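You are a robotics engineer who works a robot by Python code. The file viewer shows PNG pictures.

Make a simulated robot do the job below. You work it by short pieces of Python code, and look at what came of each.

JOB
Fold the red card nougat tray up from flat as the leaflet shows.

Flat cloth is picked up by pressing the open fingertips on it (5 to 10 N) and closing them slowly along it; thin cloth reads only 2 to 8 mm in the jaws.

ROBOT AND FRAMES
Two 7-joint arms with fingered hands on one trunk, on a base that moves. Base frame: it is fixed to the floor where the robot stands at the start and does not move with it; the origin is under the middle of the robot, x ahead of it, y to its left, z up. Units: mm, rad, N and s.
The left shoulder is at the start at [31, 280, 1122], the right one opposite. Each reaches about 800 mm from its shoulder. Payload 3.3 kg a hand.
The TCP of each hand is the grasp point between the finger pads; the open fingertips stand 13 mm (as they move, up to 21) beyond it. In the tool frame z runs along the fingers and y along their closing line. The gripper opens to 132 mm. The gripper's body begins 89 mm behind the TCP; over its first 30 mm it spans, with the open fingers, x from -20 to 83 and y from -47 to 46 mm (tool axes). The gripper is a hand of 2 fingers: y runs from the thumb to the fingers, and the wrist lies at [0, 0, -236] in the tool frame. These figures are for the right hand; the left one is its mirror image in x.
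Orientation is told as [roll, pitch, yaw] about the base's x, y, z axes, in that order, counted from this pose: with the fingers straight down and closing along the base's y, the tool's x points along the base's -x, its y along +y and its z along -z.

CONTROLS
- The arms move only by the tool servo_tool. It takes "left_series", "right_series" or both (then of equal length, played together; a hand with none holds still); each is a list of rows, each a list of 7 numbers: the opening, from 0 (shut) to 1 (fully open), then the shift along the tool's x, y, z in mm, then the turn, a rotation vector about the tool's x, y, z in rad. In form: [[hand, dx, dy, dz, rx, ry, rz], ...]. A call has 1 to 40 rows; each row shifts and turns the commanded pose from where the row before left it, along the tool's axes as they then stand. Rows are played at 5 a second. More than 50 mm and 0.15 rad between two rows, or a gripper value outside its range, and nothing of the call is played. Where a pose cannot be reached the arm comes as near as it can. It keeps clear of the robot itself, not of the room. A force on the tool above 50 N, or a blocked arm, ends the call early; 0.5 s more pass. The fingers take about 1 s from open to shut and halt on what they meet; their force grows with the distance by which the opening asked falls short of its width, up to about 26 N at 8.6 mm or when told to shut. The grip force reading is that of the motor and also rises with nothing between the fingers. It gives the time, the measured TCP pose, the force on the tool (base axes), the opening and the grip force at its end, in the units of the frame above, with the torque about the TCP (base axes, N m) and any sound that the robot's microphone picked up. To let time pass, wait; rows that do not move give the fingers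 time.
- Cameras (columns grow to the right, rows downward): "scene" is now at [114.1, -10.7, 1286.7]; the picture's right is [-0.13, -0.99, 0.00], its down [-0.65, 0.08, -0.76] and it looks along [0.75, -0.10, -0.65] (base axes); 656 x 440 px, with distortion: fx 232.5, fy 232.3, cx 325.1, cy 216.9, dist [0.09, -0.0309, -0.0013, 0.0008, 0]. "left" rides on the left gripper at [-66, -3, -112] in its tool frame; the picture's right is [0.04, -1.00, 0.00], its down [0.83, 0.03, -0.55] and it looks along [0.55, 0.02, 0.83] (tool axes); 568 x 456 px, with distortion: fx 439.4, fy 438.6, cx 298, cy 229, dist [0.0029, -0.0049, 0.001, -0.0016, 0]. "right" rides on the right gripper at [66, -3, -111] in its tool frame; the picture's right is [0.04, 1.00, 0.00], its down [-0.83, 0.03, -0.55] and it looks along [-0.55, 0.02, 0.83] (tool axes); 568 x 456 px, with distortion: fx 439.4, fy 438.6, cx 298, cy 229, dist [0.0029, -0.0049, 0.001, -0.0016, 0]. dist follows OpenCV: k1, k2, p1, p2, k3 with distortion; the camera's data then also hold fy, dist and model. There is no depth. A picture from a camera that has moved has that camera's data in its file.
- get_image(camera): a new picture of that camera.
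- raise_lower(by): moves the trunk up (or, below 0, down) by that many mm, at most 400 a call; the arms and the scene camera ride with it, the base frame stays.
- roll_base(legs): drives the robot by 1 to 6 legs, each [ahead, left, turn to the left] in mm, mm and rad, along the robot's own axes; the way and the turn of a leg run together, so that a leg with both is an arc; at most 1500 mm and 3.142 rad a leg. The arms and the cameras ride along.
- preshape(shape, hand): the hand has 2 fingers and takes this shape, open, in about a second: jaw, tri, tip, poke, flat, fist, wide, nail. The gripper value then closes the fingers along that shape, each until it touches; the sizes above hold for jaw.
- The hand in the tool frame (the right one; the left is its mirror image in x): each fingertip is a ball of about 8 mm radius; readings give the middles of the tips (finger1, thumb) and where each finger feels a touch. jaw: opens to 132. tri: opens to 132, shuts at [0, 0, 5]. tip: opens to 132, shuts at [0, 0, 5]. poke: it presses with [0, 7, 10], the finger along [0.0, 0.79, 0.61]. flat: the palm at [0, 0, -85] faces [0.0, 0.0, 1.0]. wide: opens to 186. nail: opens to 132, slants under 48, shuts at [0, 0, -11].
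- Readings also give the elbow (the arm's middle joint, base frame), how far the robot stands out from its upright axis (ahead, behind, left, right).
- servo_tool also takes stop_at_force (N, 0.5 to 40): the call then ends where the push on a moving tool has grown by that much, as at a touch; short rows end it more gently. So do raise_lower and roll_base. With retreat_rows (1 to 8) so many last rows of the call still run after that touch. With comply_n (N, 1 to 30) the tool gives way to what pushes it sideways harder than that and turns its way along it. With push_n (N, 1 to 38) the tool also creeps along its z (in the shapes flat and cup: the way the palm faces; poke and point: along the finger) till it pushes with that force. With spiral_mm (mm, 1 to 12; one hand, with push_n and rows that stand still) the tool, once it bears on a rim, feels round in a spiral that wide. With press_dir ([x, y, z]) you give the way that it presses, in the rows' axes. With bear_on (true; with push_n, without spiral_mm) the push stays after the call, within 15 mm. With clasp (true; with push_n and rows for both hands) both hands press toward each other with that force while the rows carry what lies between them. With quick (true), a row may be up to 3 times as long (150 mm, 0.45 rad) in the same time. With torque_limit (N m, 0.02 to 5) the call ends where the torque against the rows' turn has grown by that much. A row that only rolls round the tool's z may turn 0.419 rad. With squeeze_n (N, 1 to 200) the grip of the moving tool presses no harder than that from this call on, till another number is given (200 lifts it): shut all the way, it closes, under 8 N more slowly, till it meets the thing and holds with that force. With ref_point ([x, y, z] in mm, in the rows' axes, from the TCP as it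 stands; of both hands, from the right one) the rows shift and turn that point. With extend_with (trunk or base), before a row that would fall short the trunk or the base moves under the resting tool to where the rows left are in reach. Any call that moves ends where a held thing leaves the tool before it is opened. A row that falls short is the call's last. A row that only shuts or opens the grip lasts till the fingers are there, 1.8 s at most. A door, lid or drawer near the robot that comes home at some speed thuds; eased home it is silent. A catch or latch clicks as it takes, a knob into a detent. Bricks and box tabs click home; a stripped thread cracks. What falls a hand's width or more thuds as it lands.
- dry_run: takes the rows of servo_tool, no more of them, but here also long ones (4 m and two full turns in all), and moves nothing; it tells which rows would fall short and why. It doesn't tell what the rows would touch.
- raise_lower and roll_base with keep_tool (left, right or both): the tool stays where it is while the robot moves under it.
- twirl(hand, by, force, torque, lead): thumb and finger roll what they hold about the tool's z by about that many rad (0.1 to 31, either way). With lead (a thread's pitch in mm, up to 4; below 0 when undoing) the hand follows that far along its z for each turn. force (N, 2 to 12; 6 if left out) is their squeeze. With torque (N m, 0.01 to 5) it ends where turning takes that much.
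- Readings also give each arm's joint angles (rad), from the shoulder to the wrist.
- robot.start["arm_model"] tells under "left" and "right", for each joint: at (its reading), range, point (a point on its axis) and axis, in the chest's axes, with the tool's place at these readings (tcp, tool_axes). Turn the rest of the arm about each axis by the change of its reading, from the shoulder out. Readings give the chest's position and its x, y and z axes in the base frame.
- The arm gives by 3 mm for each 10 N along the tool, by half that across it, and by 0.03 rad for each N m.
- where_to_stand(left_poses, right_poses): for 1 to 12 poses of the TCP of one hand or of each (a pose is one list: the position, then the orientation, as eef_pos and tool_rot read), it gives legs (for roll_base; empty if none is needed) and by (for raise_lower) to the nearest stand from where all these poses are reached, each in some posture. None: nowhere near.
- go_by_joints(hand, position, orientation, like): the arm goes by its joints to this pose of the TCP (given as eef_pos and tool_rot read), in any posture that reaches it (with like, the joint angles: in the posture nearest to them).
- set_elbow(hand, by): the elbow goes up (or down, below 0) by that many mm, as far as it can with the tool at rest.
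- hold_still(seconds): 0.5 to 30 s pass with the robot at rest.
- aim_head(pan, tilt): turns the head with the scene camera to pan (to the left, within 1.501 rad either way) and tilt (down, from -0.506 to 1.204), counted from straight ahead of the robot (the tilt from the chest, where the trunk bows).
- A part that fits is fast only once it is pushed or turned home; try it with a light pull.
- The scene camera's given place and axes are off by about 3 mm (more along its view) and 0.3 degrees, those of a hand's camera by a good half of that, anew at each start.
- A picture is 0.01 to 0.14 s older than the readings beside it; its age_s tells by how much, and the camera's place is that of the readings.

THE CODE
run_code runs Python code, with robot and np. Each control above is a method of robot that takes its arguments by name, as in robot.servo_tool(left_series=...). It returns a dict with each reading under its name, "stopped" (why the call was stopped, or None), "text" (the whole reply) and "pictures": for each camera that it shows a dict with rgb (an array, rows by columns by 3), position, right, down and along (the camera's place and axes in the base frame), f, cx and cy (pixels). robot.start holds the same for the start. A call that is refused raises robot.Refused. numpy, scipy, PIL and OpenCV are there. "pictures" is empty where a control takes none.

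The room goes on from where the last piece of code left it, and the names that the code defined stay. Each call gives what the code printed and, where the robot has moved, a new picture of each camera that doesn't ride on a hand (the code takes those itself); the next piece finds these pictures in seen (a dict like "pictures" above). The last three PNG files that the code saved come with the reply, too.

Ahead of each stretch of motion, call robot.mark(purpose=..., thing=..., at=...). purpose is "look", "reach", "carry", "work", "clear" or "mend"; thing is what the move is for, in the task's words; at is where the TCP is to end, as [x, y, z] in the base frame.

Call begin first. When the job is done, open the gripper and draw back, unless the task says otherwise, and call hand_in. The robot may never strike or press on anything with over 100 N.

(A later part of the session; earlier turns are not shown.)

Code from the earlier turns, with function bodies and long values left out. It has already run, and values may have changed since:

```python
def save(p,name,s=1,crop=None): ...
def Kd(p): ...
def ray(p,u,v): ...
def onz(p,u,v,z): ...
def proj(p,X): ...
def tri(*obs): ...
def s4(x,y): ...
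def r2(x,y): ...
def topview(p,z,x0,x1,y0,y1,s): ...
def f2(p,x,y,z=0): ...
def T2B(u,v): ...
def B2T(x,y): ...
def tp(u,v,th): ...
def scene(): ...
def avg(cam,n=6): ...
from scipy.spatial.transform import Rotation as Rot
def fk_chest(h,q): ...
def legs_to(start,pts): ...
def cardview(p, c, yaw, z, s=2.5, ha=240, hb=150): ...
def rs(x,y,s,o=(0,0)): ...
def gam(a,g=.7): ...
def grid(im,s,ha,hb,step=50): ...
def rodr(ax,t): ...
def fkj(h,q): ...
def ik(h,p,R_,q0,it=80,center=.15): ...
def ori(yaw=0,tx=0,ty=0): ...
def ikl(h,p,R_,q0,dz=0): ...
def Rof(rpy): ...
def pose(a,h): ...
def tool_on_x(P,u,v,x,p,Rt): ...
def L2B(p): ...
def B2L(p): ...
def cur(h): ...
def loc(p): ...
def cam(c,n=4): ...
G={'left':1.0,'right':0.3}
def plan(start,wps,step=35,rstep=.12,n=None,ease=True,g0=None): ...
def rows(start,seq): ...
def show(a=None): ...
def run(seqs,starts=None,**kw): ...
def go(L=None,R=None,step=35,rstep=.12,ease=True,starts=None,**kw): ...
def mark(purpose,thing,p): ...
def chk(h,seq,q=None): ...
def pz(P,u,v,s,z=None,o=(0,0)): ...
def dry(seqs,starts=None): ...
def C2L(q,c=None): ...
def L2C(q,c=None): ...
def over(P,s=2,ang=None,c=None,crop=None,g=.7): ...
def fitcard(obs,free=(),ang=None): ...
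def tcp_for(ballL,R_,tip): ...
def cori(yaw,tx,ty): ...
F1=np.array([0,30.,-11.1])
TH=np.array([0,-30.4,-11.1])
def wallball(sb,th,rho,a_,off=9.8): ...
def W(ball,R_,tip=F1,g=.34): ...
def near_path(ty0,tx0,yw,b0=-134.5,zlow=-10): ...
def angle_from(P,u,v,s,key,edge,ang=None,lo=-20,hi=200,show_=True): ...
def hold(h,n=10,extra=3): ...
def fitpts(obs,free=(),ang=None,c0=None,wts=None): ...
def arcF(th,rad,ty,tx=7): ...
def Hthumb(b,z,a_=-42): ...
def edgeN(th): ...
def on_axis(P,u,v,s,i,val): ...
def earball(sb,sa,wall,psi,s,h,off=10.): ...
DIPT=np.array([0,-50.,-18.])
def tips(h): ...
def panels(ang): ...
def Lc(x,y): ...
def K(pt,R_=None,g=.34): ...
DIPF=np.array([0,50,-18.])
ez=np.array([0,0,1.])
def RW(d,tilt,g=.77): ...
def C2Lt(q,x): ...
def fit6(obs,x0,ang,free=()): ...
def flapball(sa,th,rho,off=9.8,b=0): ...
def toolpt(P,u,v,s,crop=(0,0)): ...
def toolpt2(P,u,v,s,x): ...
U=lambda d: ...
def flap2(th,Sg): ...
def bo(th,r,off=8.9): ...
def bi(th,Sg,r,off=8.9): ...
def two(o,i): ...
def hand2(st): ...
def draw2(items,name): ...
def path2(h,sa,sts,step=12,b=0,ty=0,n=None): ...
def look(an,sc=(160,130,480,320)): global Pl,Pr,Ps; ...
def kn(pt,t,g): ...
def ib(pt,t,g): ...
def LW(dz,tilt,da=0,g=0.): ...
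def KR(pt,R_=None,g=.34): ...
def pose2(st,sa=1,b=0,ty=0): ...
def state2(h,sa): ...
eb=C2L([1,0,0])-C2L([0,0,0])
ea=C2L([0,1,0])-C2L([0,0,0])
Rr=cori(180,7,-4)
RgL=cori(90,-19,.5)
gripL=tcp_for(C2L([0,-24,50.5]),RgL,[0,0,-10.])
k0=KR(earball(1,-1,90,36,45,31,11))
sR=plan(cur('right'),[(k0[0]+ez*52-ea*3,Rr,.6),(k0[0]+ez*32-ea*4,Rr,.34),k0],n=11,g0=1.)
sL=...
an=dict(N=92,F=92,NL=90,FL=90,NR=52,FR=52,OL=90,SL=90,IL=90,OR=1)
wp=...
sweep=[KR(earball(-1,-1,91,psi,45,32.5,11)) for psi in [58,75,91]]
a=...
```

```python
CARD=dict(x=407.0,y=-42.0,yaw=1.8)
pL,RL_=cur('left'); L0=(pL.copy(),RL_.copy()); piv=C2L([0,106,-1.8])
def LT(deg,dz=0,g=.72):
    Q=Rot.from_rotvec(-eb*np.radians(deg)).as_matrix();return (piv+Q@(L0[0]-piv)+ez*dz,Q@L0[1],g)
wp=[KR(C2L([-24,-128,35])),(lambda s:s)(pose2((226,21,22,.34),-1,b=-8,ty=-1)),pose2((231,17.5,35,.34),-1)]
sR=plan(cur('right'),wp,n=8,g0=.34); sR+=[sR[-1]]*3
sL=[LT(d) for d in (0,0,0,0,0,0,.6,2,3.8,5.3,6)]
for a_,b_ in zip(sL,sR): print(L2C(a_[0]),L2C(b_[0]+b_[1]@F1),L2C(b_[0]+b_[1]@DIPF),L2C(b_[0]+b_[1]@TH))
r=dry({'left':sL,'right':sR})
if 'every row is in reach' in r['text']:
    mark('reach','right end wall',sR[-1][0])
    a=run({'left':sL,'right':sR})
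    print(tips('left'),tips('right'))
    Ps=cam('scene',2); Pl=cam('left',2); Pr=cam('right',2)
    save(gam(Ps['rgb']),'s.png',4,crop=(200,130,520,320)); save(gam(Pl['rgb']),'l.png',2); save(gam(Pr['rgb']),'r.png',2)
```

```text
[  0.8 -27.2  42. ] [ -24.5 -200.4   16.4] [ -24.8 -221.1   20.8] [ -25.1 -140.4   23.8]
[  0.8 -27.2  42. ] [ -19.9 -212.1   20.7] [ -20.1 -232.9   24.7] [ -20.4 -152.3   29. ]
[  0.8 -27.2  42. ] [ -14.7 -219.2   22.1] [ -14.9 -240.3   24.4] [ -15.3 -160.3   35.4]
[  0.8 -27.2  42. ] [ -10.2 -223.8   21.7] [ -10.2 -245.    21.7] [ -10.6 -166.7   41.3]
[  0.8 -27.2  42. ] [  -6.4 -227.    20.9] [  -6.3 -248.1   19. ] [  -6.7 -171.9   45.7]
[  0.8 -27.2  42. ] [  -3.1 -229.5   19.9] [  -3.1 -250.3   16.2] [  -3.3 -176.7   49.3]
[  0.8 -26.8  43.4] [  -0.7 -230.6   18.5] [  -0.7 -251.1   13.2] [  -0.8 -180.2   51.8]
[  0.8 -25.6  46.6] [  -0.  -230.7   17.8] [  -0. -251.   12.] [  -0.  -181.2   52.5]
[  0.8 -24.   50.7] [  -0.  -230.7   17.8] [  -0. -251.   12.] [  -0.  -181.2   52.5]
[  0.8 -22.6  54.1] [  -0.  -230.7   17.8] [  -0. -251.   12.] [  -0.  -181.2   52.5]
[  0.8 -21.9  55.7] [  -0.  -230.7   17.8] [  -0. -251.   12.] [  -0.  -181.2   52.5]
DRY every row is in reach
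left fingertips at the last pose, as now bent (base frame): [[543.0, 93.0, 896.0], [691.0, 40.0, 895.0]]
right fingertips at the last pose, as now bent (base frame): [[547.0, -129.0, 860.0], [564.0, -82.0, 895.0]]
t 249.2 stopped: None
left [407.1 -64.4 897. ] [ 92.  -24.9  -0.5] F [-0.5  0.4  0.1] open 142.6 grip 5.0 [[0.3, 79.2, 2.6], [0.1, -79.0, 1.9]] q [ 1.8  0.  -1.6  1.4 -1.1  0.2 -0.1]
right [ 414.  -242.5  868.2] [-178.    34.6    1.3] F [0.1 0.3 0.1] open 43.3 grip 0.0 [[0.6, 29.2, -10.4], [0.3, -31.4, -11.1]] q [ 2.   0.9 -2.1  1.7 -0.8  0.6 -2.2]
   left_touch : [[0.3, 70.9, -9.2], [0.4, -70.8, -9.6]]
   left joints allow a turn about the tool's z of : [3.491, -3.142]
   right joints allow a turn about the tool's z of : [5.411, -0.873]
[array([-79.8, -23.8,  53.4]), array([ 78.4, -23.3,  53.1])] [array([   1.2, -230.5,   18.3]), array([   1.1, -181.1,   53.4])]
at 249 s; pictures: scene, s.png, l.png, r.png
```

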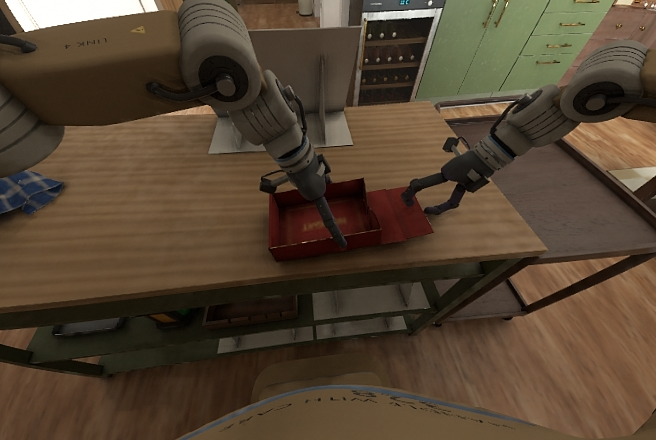

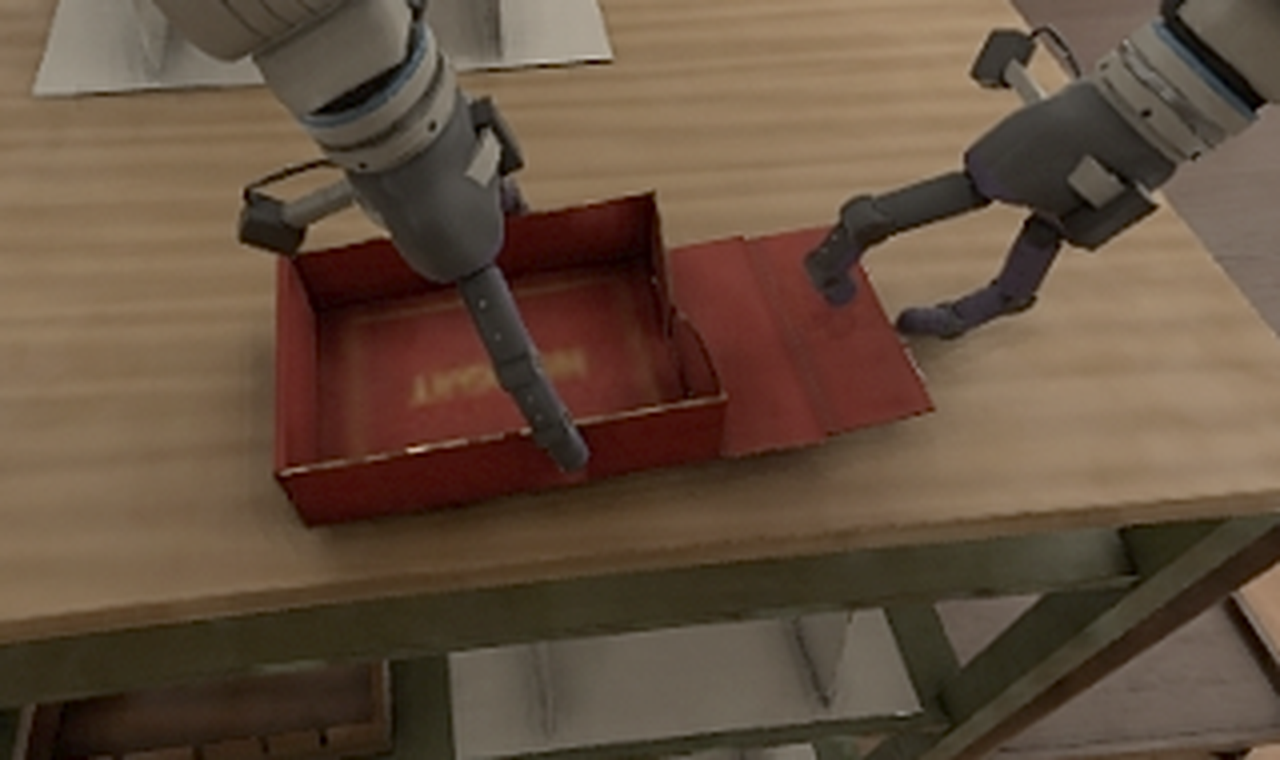

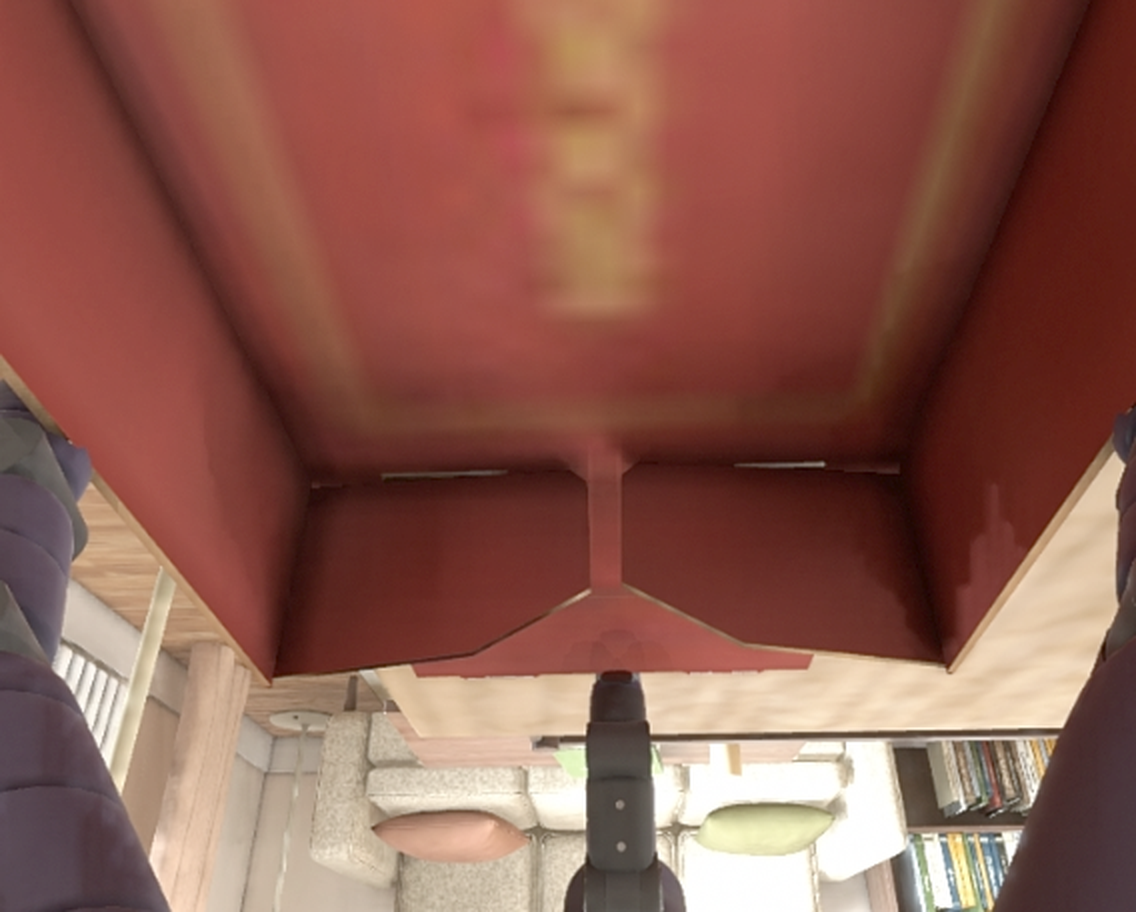

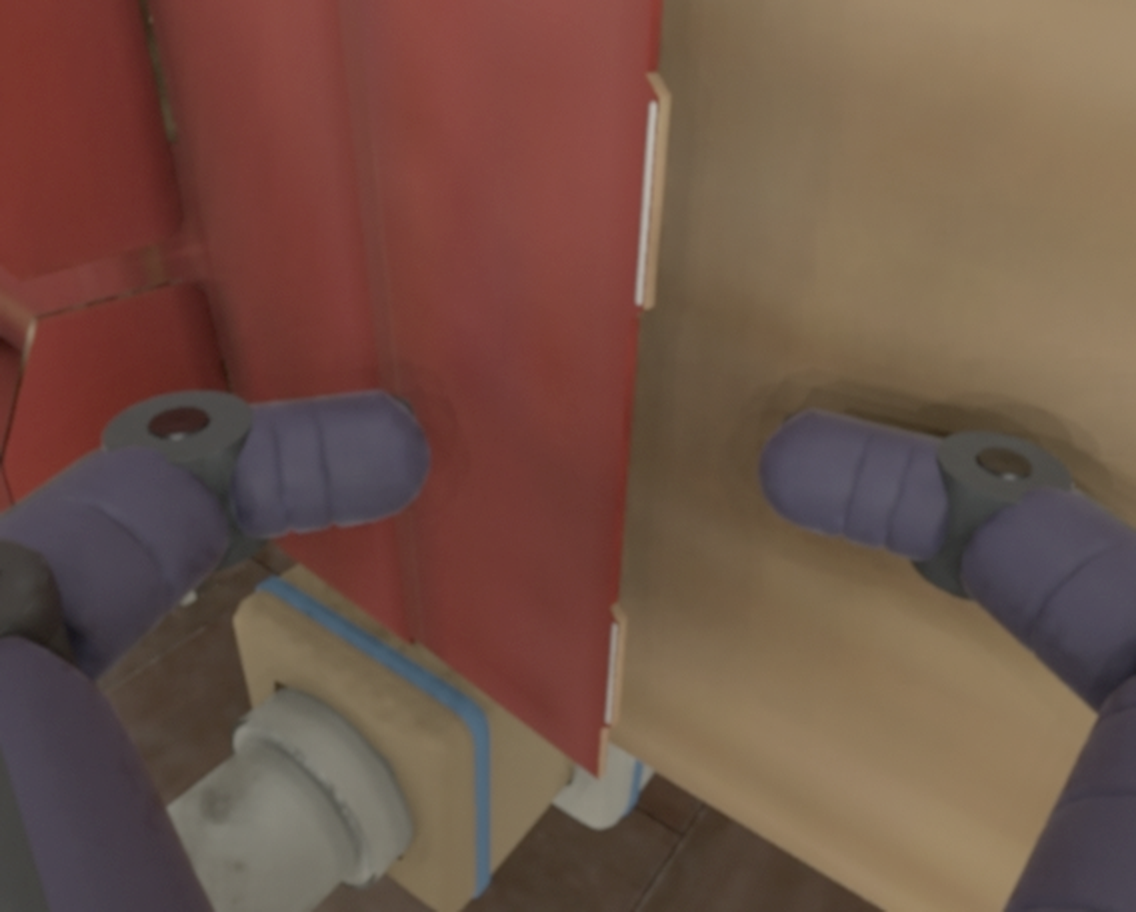

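```python
obs=[(Pr,598,776,2,('IR',3)),(Pr,412,643,2,('OR',3)),(Pr,643,306,2,('TR1',3)),(Pr,656,97,2,('TR1',2)),(Pl,270,685,2,('N',3)),(Pl,951,672,2,('F',3)),(Pl,417,677,2,('IR',3)),(Pl,808,669,2,('IR',2))]
x=fit6(obs,np.array([CARD['x'],CARD['y'],CARD['yaw'],11,-6,0]),an,('N','F'))
tipc=L2C(C2Lt(panels(an)['IR'][2:].mean(0),x));print('tip',tipc)
if tipc[2]>30:
    sts=[(213,17.3,35,.34),(199,18.5,35,.34),(*bi(22,2,35),35,.34),(*bi(42,5,35),35,.34),(*bi(62,9,35),35,.27),(*bi(79,13,35),35,.186),(*bi(92,19,35),35,.186)]
    sR=path2('right',-1,sts,step=10)
    n=len(sR);deg=[6,6,6,6,6,5.6,4.4,2.8,1.3,.3,0]+[0]*(n-11)
    sL=[LT(d,-(1. if i>=10 else 0)) for i,d in enumerate(deg)]
    for a_,d in zip(sR,deg): print(L2C(a_[0]+a_[1]@[0,a_[2]*66+8,-11]),d)
    r=dry({'left':sL,'right':sR})
    if 'every row is in reach' in r['text']:
        mark('work','right end wall',sR[-1][0])
        a=run({'left':sL,'right':sR})
        print(tips('left'),tips('right'))
        an.update(OR=92,SR=18,IR=1,NR=94,FR=94)
        look(an,sc=(200,130,520,320))
```

```text
fit [403.5 -42.2   2.    9.8  -5.9  -0.3  94.4  88.3] res [ 0.6 -0.7 -0.3  0.1 -0.2 -1.6 -0.2 -1.  -0.  -0.  -0.  -0.1 -0.   0.7 -2.9  0.8]
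tip [  -3.  -211.3   33.7]
rows 22 g [0.34, 0.34, 0.34, 0.34, 0.34, 0.34, 0.34, 0.34, 0.34, 0.34, 0.34, 0.34, 0.293, 0.269, 0.238, 0.205, 0.205, 0.205, 0.205, 0.205, 0.205, 0.205]
[  -0.  -230.8   18. ] 6
[  -0.  -227.6   17.7] 6
[  -0.  -222.1   17.4] 6
[  -0.  -214.6   17.3] 6
[   0.  -204.5   17.7] 6
[  -0.  -197.4   20.4] 5.6
[   0.  -193.6   30. ] 4.4
[  -0.  -189.5   38.9] 2.8
[   0.  -185.3   47.5] 1.3
[  -0.  -180.5   55.5] 0.3
[   0.  -174.7   62.7] 0
[  -0.  -167.7   69.6] 0
[  -0.  -160.1   75.7] 0
[  -0.  -152.1   80.6] 0
[  -0.  -143.7   85. ] 0
[   0.  -134.6   88.7] 0
[  -0.  -125.4   91. ] 0
[   0.  -116.3   91.8] 0
[  -0.  -108.7   92.3] 0
[   0.  -103.2   92.5] 0
[  0.  -99.9  92.5] 0
[  0.  -98.8  92.5] 0
DRY every row is in reach
left fingertips at the last pose, as now bent (base frame): [[542.0, 89.0, 882.0], [691.0, 35.0, 880.0]]
right fingertips at the last pose, as now bent (base frame): [[589.0, -11.0, 930.0], [606.0, 36.0, 965.0]]
t 253.9 stopped: None
left [410.  -68.2 883.3] [ 91.6 -19.1  -0.2] F [-0.4  0.4  2.5] open 142.9 grip 4.4 [[0.3, 79.2, 2.6], [0.1, -79.0, 1.9]] q [ 1.8 -0.1 -1.7  1.2 -1.2  0.3 -0.1]
right [ 410.4 -117.1  938.5] [-177.7   35.1    1.7] F [-0.3 -1.2  0.4] open 26.2 grip 0.1 [[0.5, 22.2, -9.8], [-0.4, -22.4, -10.8]] q [ 2.   0.7 -1.9  1.8 -0.8  0.5 -1.8]
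   left_touch : [[-0.4, 71.6, -10.4], [0.3, -71.0, -11.2]]
   right_touch : [[2.9, 18.6, -2.1], None]
   left joints allow a turn about the tool's z of : [3.142, -3.316]
   right joints allow a turn about the tool's z of : [5.061, -1.396]
[array([-77. , -27.1,  39.7]), array([ 81.2, -27.4,  39.2])] [array([  1.6, -99. ,  91.9]), array([  0.8, -63.1, 118.4])]
at 254 s; pictures: scene, s.png, l.png, r.png
```

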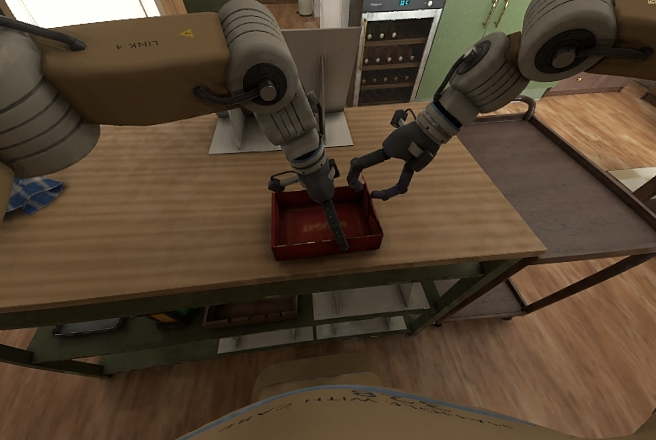

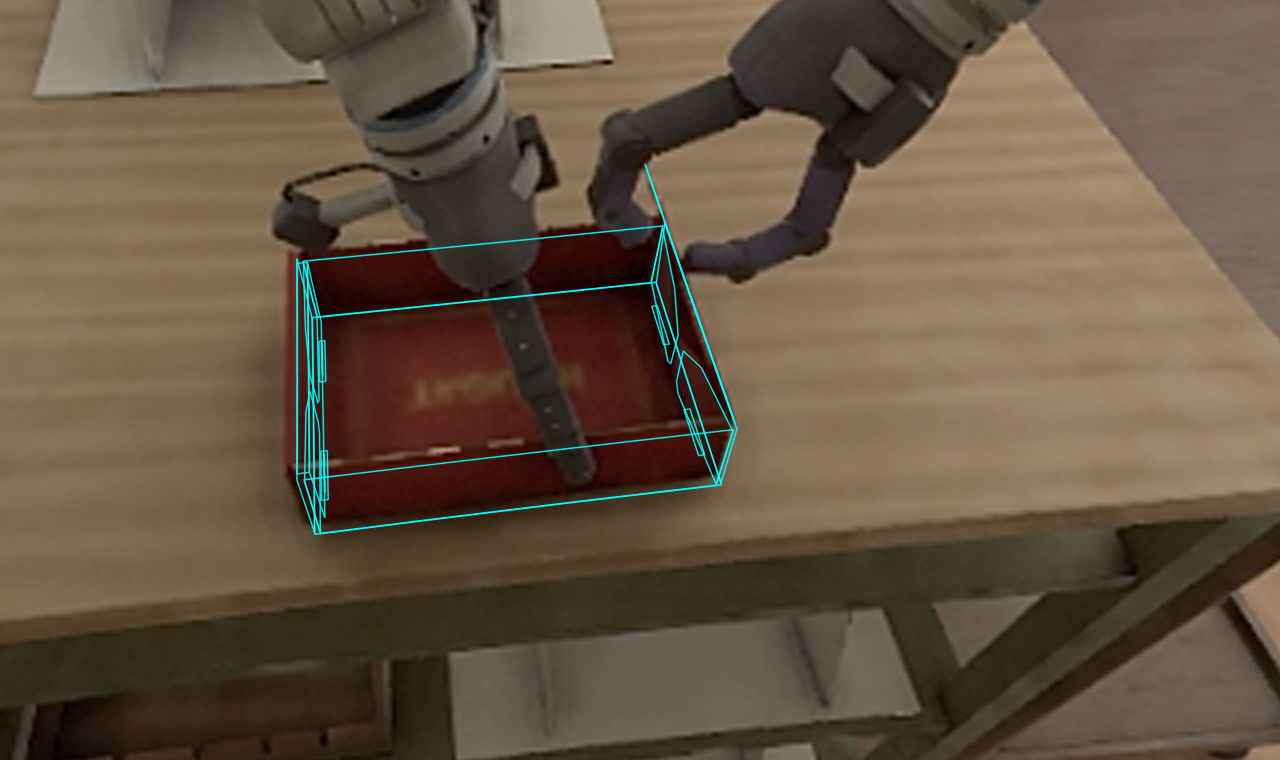

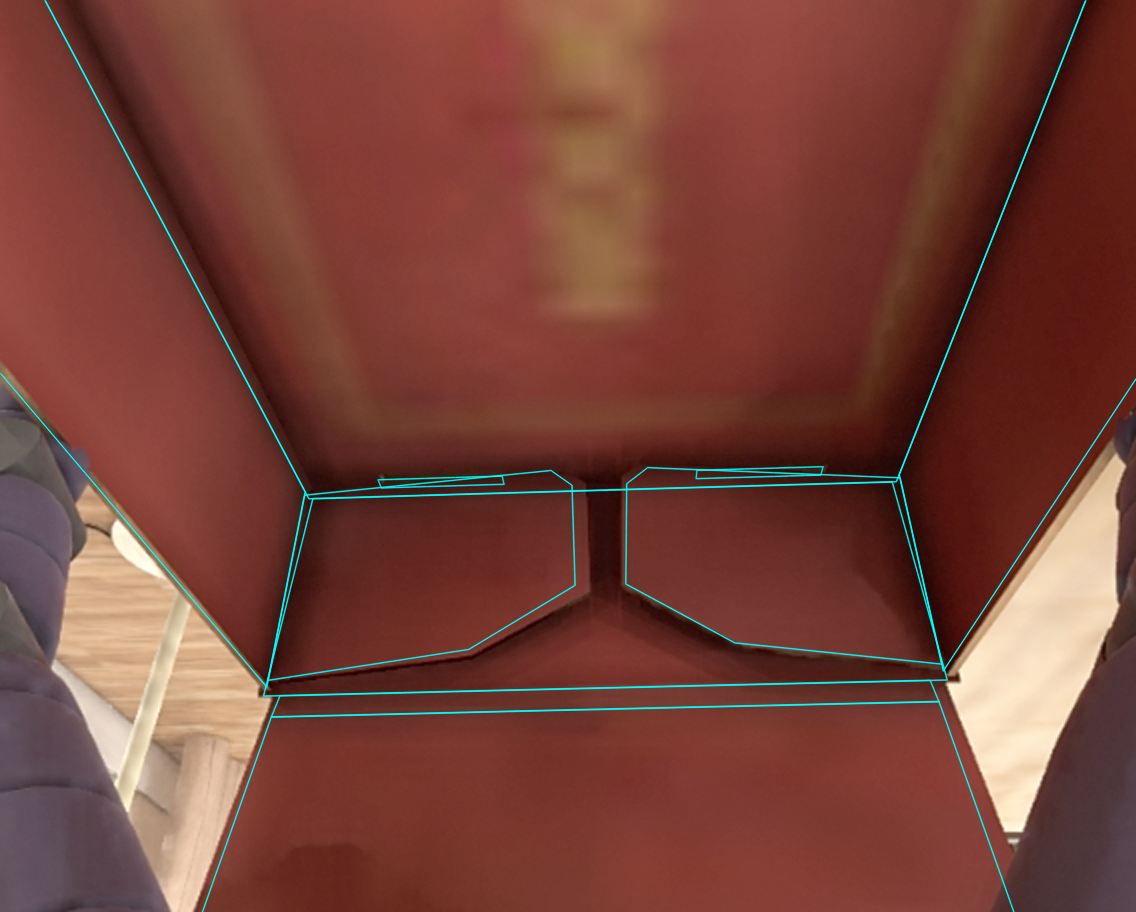

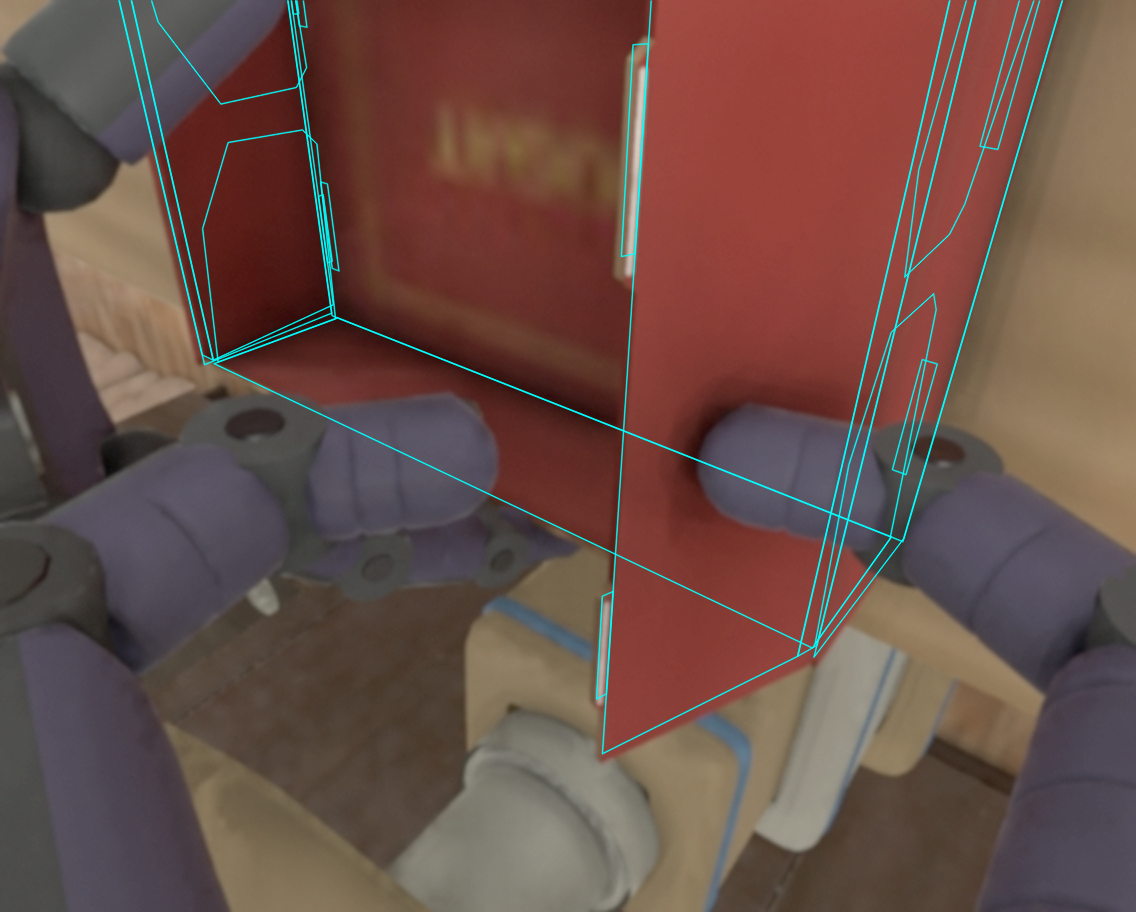

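```python
g_=G['right']
T1=[(125,90,35,g_),(160,81,37,g_),ib((165,108),38,g_),kn((187,106),36,g_),kn((194,84),34,g_)]
sR=path2('right',-1,T1,step=19)
mark('reach','right inner wall',sR[-1][0])
a=run({'right':sR})
print(tips('left'),tips('right'))
an.update(OR=53,SR=3,IR=0)
look(an,sc=(200,130,520,320))
```

```text
rows 12 g [0.205, 0.205, 0.205, 0.205, 0.205, 0.205, 0.205, 0.205, 0.205, 0.205, 0.205, 0.205]
t 256.6 stopped: None
left [409.7 -68.2 883.5] [ 91.6 -19.1  -0.2] F [0.5 0.4 2.3] open 142.9 grip 4.8 [[0.3, 79.2, 2.6], [0.1, -79.0, 1.9]] q [ 1.8 -0.1 -1.7  1.2 -1.2  0.3 -0.1]
right [ 413.3 -260.3  886.2] [-178.    33.8    1.1] F [ 0.5  0.5 -0.6] open 26.9 grip 0.0 [[-0.3, 21.3, -10.3], [-0.4, -22.4, -10.8]] q [ 2.   0.9 -2.1  1.7 -0.9  0.6 -2.3]
   left_touch : [[0.2, 70.7, -10.4], [-0.4, -71.6, -10.5]]
   right joints allow a turn about the tool's z of : [5.411, -0.873]
[array([-77.4, -27. ,  39.9]), array([ 80.8, -27.3,  39.4])] [array([  -1. , -241.8,   41.1]), array([  -1. , -205.8,   65.8])]
at 257 s; pictures: scene, s.png, l.png, r.png
```

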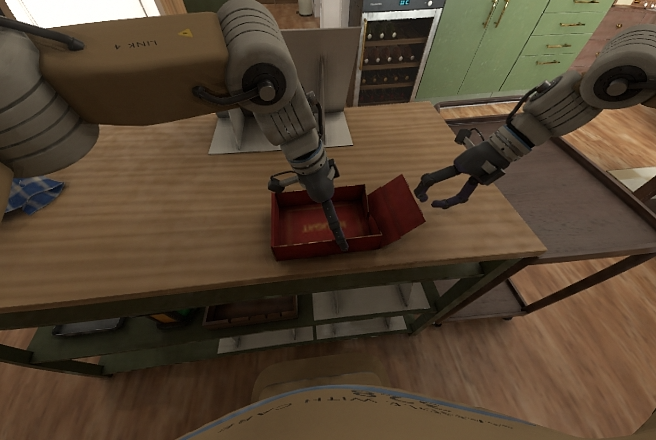

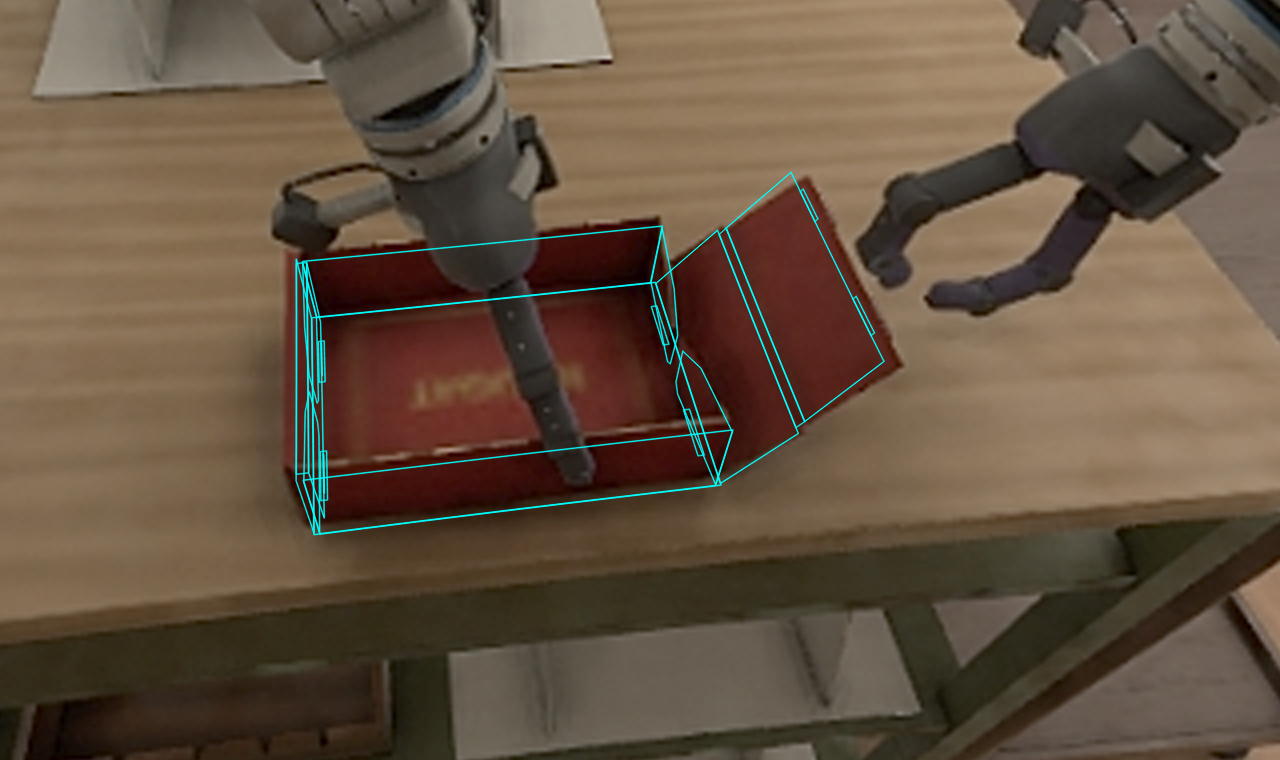

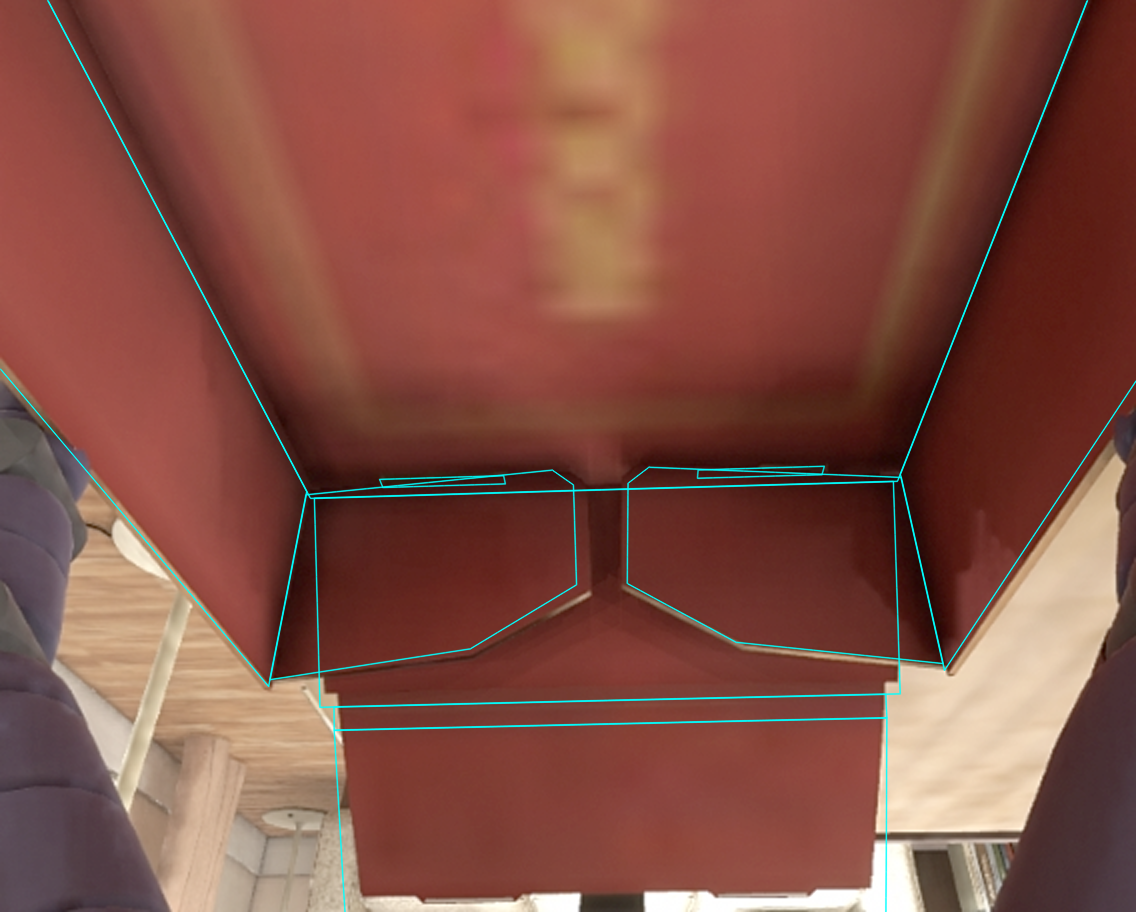

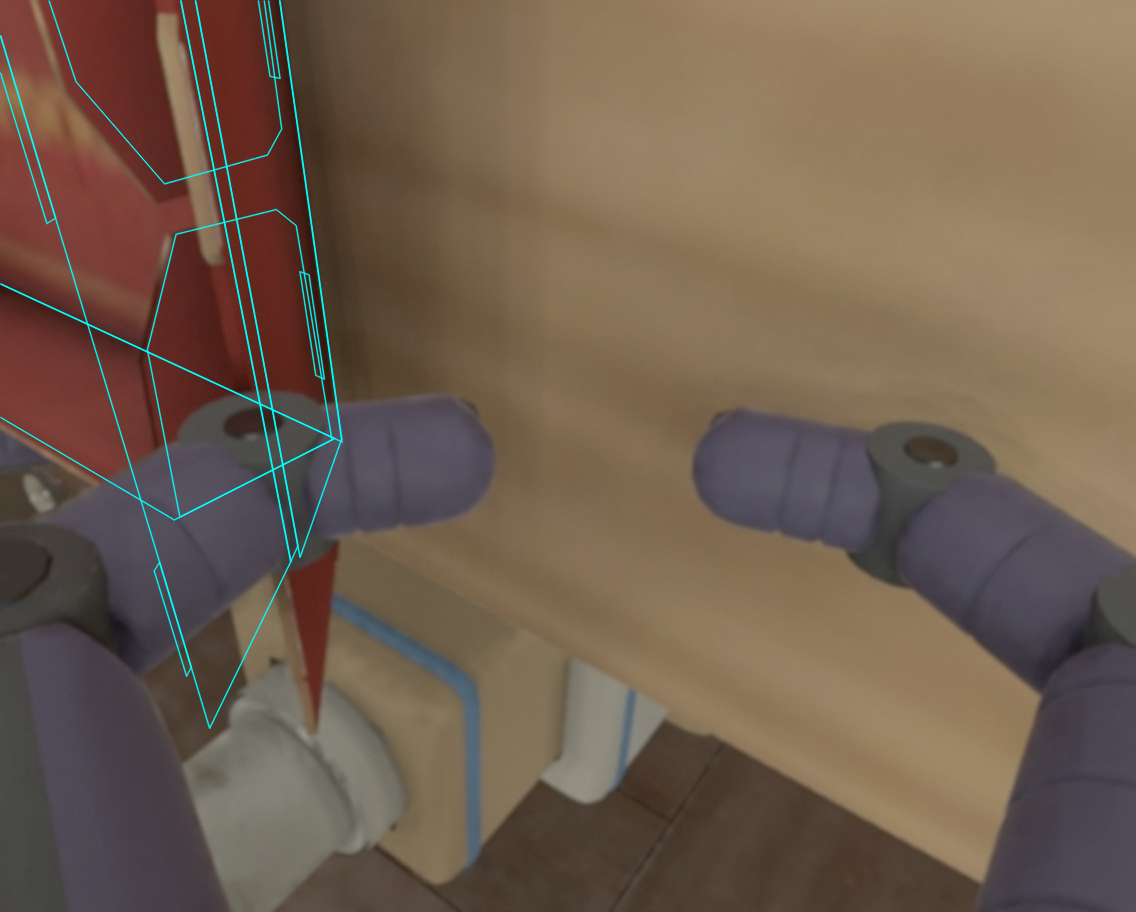

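```python
obs=[(Pr,317,735,2,('IR',3)),(Pr,213,264,2,('TR1',3)),(Pr,168,13,2,('TR1',2)),(Pl,270,685,2,('N',3)),(Pl,951,672,2,('F',3)),(Pl,362,893,2,('IR',3)),(Pl,868,889,2,('IR',2)),(Pl,325,692,2,('OR',3)),(Pl,897,681,2,('OR',2))]
c,an2=fitpts(obs,('OR','SR','N','F'),dict(an,OR=48))
print(flap2(an2['OR'],an2['SR']), hand2(state2('right',-1)))
```

```text
fit [407.2 -42.9   1.5  44.9   0.5  92.7  89.5] res mm [-0.9 -1.7 -0.4 -4.3 -0.1  1.3  0.   0.4  0.   0.1  0.4  0.4 -2.1 -0.9  0.7  1.6 -2.8  1.3]
[[106.   -0.9]
 [142.8  35.8]
 [146.9  39.8]
 [181.1  74.6]] (array([[242.4,  41.5],
       [264.3,  36.5],
       [298.1,  52.3],
       [294. ,  99.6]]), array([[206.7,  65.5],
       [193.7,  83.9],
       [195.5, 121.2],
       [240.9, 135.3]]))
at 257 s; pictures: none, as the robot has not moved
```

```python
CARD=dict(x=407.2,y=-42.4,yaw=1.7)
eb=C2L([1,0,0])-C2L([0,0,0]); ea=C2L([0,1,0])-C2L([0,0,0])
T2=[kn((196,73),32,g_),kn((190,62),31,g_),kn(bi(52,1,40,13),33,g_),kn(bi(62,3,40,12),36,g_),kn(bi(75,7,41,11.4),38,g_),kn(bi(88,14,42,11.4),40,g_),kn(bi(91,38,44,11.4),40,.22),two(bo(91,43),bi(91,70,31)),two(bo(91,40),bi(91,105,31))]
sR=path2('right',-1,T2,step=10)
r=dry({'right':sR})
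if 'every row is in reach' in r['text']:
    mark('work','right end wall and inner wall',sR[-1][0])
    a=run({'right':sR},stop_at_force=9)
    print(tips('left'),tips('right'))
    an.update(OR=91,SR=95,IR=8)
    look(an,sc=(200,130,520,320))
```

```text
rows 27 g [0.205, 0.205, 0.205, 0.205, 0.205, 0.205, 0.205, 0.205, 0.205, 0.205, 0.205, 0.205, 0.205, 0.205, 0.205, 0.205, 0.205, 0.229, 0.256, 0.256, 0.256, 0.256, 0.256, 0.256, 0.256, 0.256, 0.256]
DRY every row is in reach
right fingertips at the last pose, as now bent (base frame): [[587.0, -15.0, 882.0], [600.0, 23.0, 896.0]]
t 265.3 stopped: None
left [409.4 -69.  883.3] [ 91.7 -19.   -0. ] F [0.2 0.5 0.4] open 142.3 grip 4.8 [[0.8, 77.9, 2.2], [0.1, -79.0, 1.9]] q [ 1.8 -0.1 -1.7  1.2 -1.2  0.3 -0.1]
right [ 409.7 -130.1  878.6] [-178.    18.5    0.1] F [-0.6  0.4  1.1] open 33.8 grip 0.1 [[0.4, 25.8, -10.8], [-0.3, -24.5, -11.4]] q [ 2.   0.5 -2.   1.8 -0.9  0.4 -1.8]
   left_touch : [[-0.7, 70.0, -9.6], [0.1, -70.1, -10.1]]
   right_touch : [None, [-3.8, -19.1, -3.5]]
   right joints allow a turn about the tool's z of : [4.887, -1.396]
[array([-76.5, -28. ,  40.4]), array([ 80.4, -27.5,  39. ])] [array([   0.3, -115.7,   38.9]), array([ -0.7, -68.1,  55.4])]
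at 266 s; pictures: scene, s.png, l.png, r.png
```

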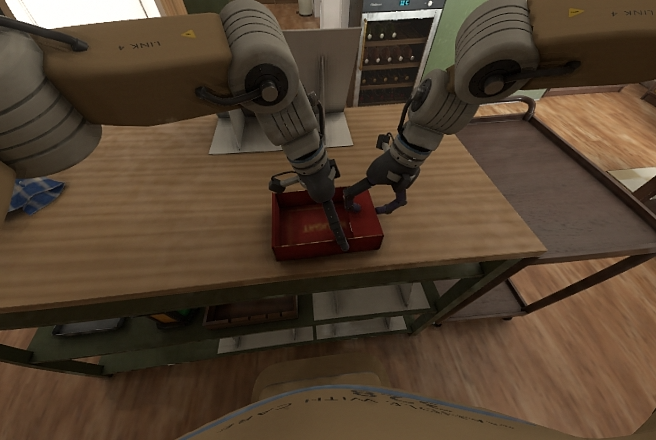

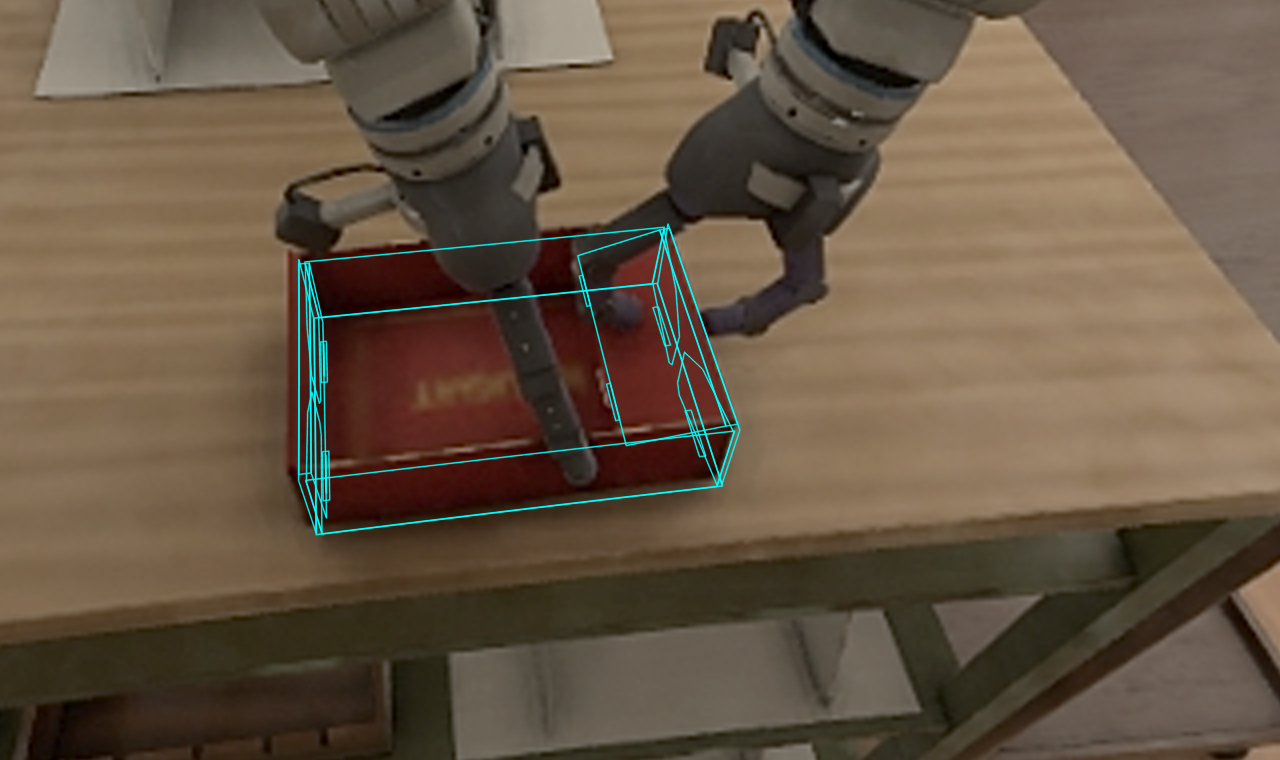

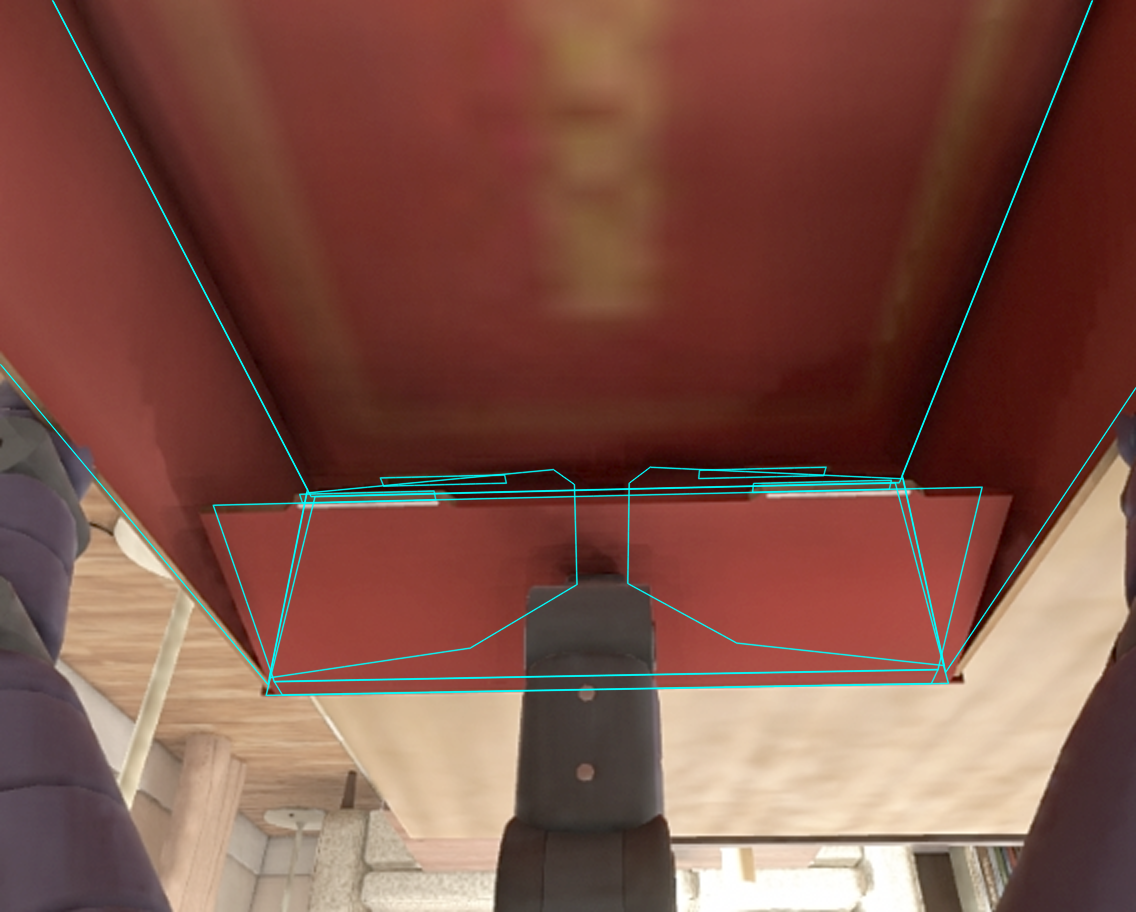

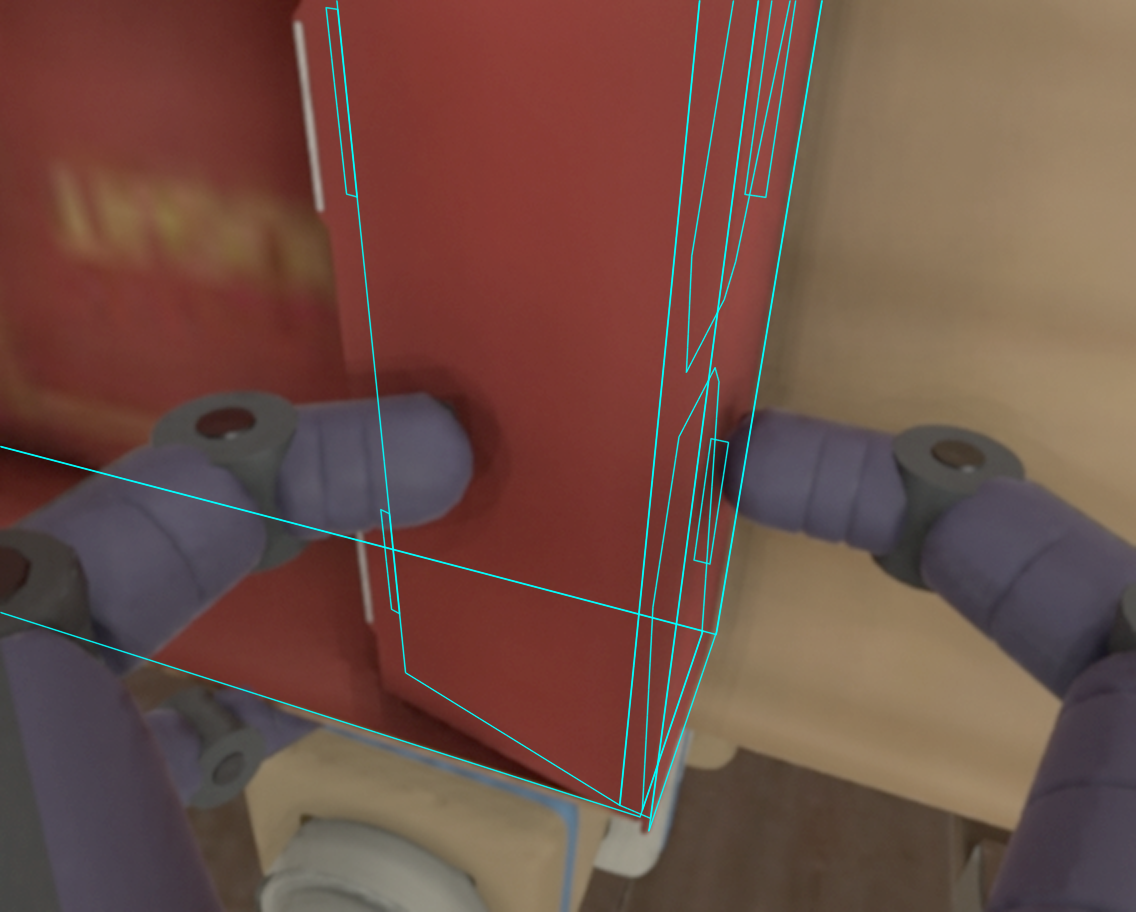

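```python
CARD=dict(x=407.0,y=-41.5,yaw=1.7)
pL,RL_=cur('left')
mark('work','right inner wall tabs',C2L([0,-103,16]))
run({'left':[(pL,RL_,.72)]},squeeze_n=2)
T3=[two(bo(91,37),bi(91,135,32)),two(bo(91,28),bi(91,160,29.5)),two(bo(91,27),bi(90,180,23.5))]
print(np.round(T3,2))
sR=path2('right',-1,T3,step=5.5)
e=pose2(T3[-1],-1); sR[-1]=(e[0],e[1],0.02); sR+=[(e[0],e[1],0.0)]*3
a=run({'right':sR},stop_at_force=14,squeeze_n=20)
print(tips('left'),tips('right'))
an.update(OR=90,SR=90,IR=90,NR=90,FR=90)
Ps=cam('scene',2); Pl=cam('left',6); Pr=cam('right',3)
save(gam(Pl['rgb'],.5),'l2.png',5,crop=(140,205,470,275)); save(over(Pl,2,an),'l.png'); save(gam(Pr['rgb']),'r.png',2)
```

```text
t 266.2 stopped: None
left [409.5 -69.  883.5] [ 91.7 -19.   -0.1] F [0.4 0.5 0.3] open 141.5 grip 1.7 [[0.7, 78.8, 2.7], [0.3, -80.0, 1.6]] q [ 1.8 -0.1 -1.7  1.2 -1.2  0.3 -0.1]
right [ 409.7 -130.2  878.7] [-177.9   18.5    0.1] F [ 0.1 -0.7  1.8] open 33.9 grip 0.1 [[0.4, 25.8, -10.8], [0.1, -25.5, -10.7]] q [ 2.   0.5 -2.   1.8 -0.9  0.4 -1.8]
   left_mean force : [0.44, 0.04, 1.02]
   left_touch : [[-0.3, 70.9, -8.3], [-0.3, -70.4, -11.2]]
   right_mean force : [-0.28, -0.31, 1.44]
   right_touch : [None, [-4.6, -19.8, -2.5]]
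   left joints allow a turn about the tool's z of : [3.142, -3.316]
[[114.2  36.2   0.1   0.2]
 [114.4  27.2  -0.5   0.1]
 [114.4  26.2   3.4   0.1]]
rows 15 g [0.256, 0.256, 0.256, 0.256, 0.256, 0.256, 0.232, 0.232, 0.232, 0.194, 0.151, 0.111, 0.079, 0.079, 0.054]
t 270.7 stopped: None
left [409.4 -69.  883.2] [ 91.7 -19.   -0.1] F [ 0.7 -1.5 -0.2] open 143.6 grip 2.5 [[0.1, 79.4, 1.7], [0.3, -78.2, 2.6]] q [ 1.8 -0.1 -1.7  1.2 -1.2  0.3 -0.1]
right [ 411.  -143.6  859. ] [-178.4    3.5    0.2] F [0.2 0.3 1.6] open 9.5 grip 19.5 [[0.0, 12.7, -12.4], [0.7, -13.7, -11.0]] q [ 2.   0.2 -2.1  1.7 -1.1  0.4 -1.7]
   left_mean force : [-0.18, -1.37, 0.66]
   left_touch : [[0.6, 70.9, -10.3], [0.3, -70.8, -10.8]]
   right_mean force : [-0.08, 1.05, 1.33]
   right_touch : [[-0.3, 5.4, -7.6], [0.3, -8.9, -3.9]]
   right joints allow a turn about the tool's z of : [4.887, -1.396]
[array([-77.8, -28.2,  40.4]), array([ 79.7, -28.8,  38.4])] [array([   1. , -115.6,   28.8]), array([  1.7, -89.2,  29. ])]
at 271 s; pictures: scene, l2.png, l.png, r.png
```

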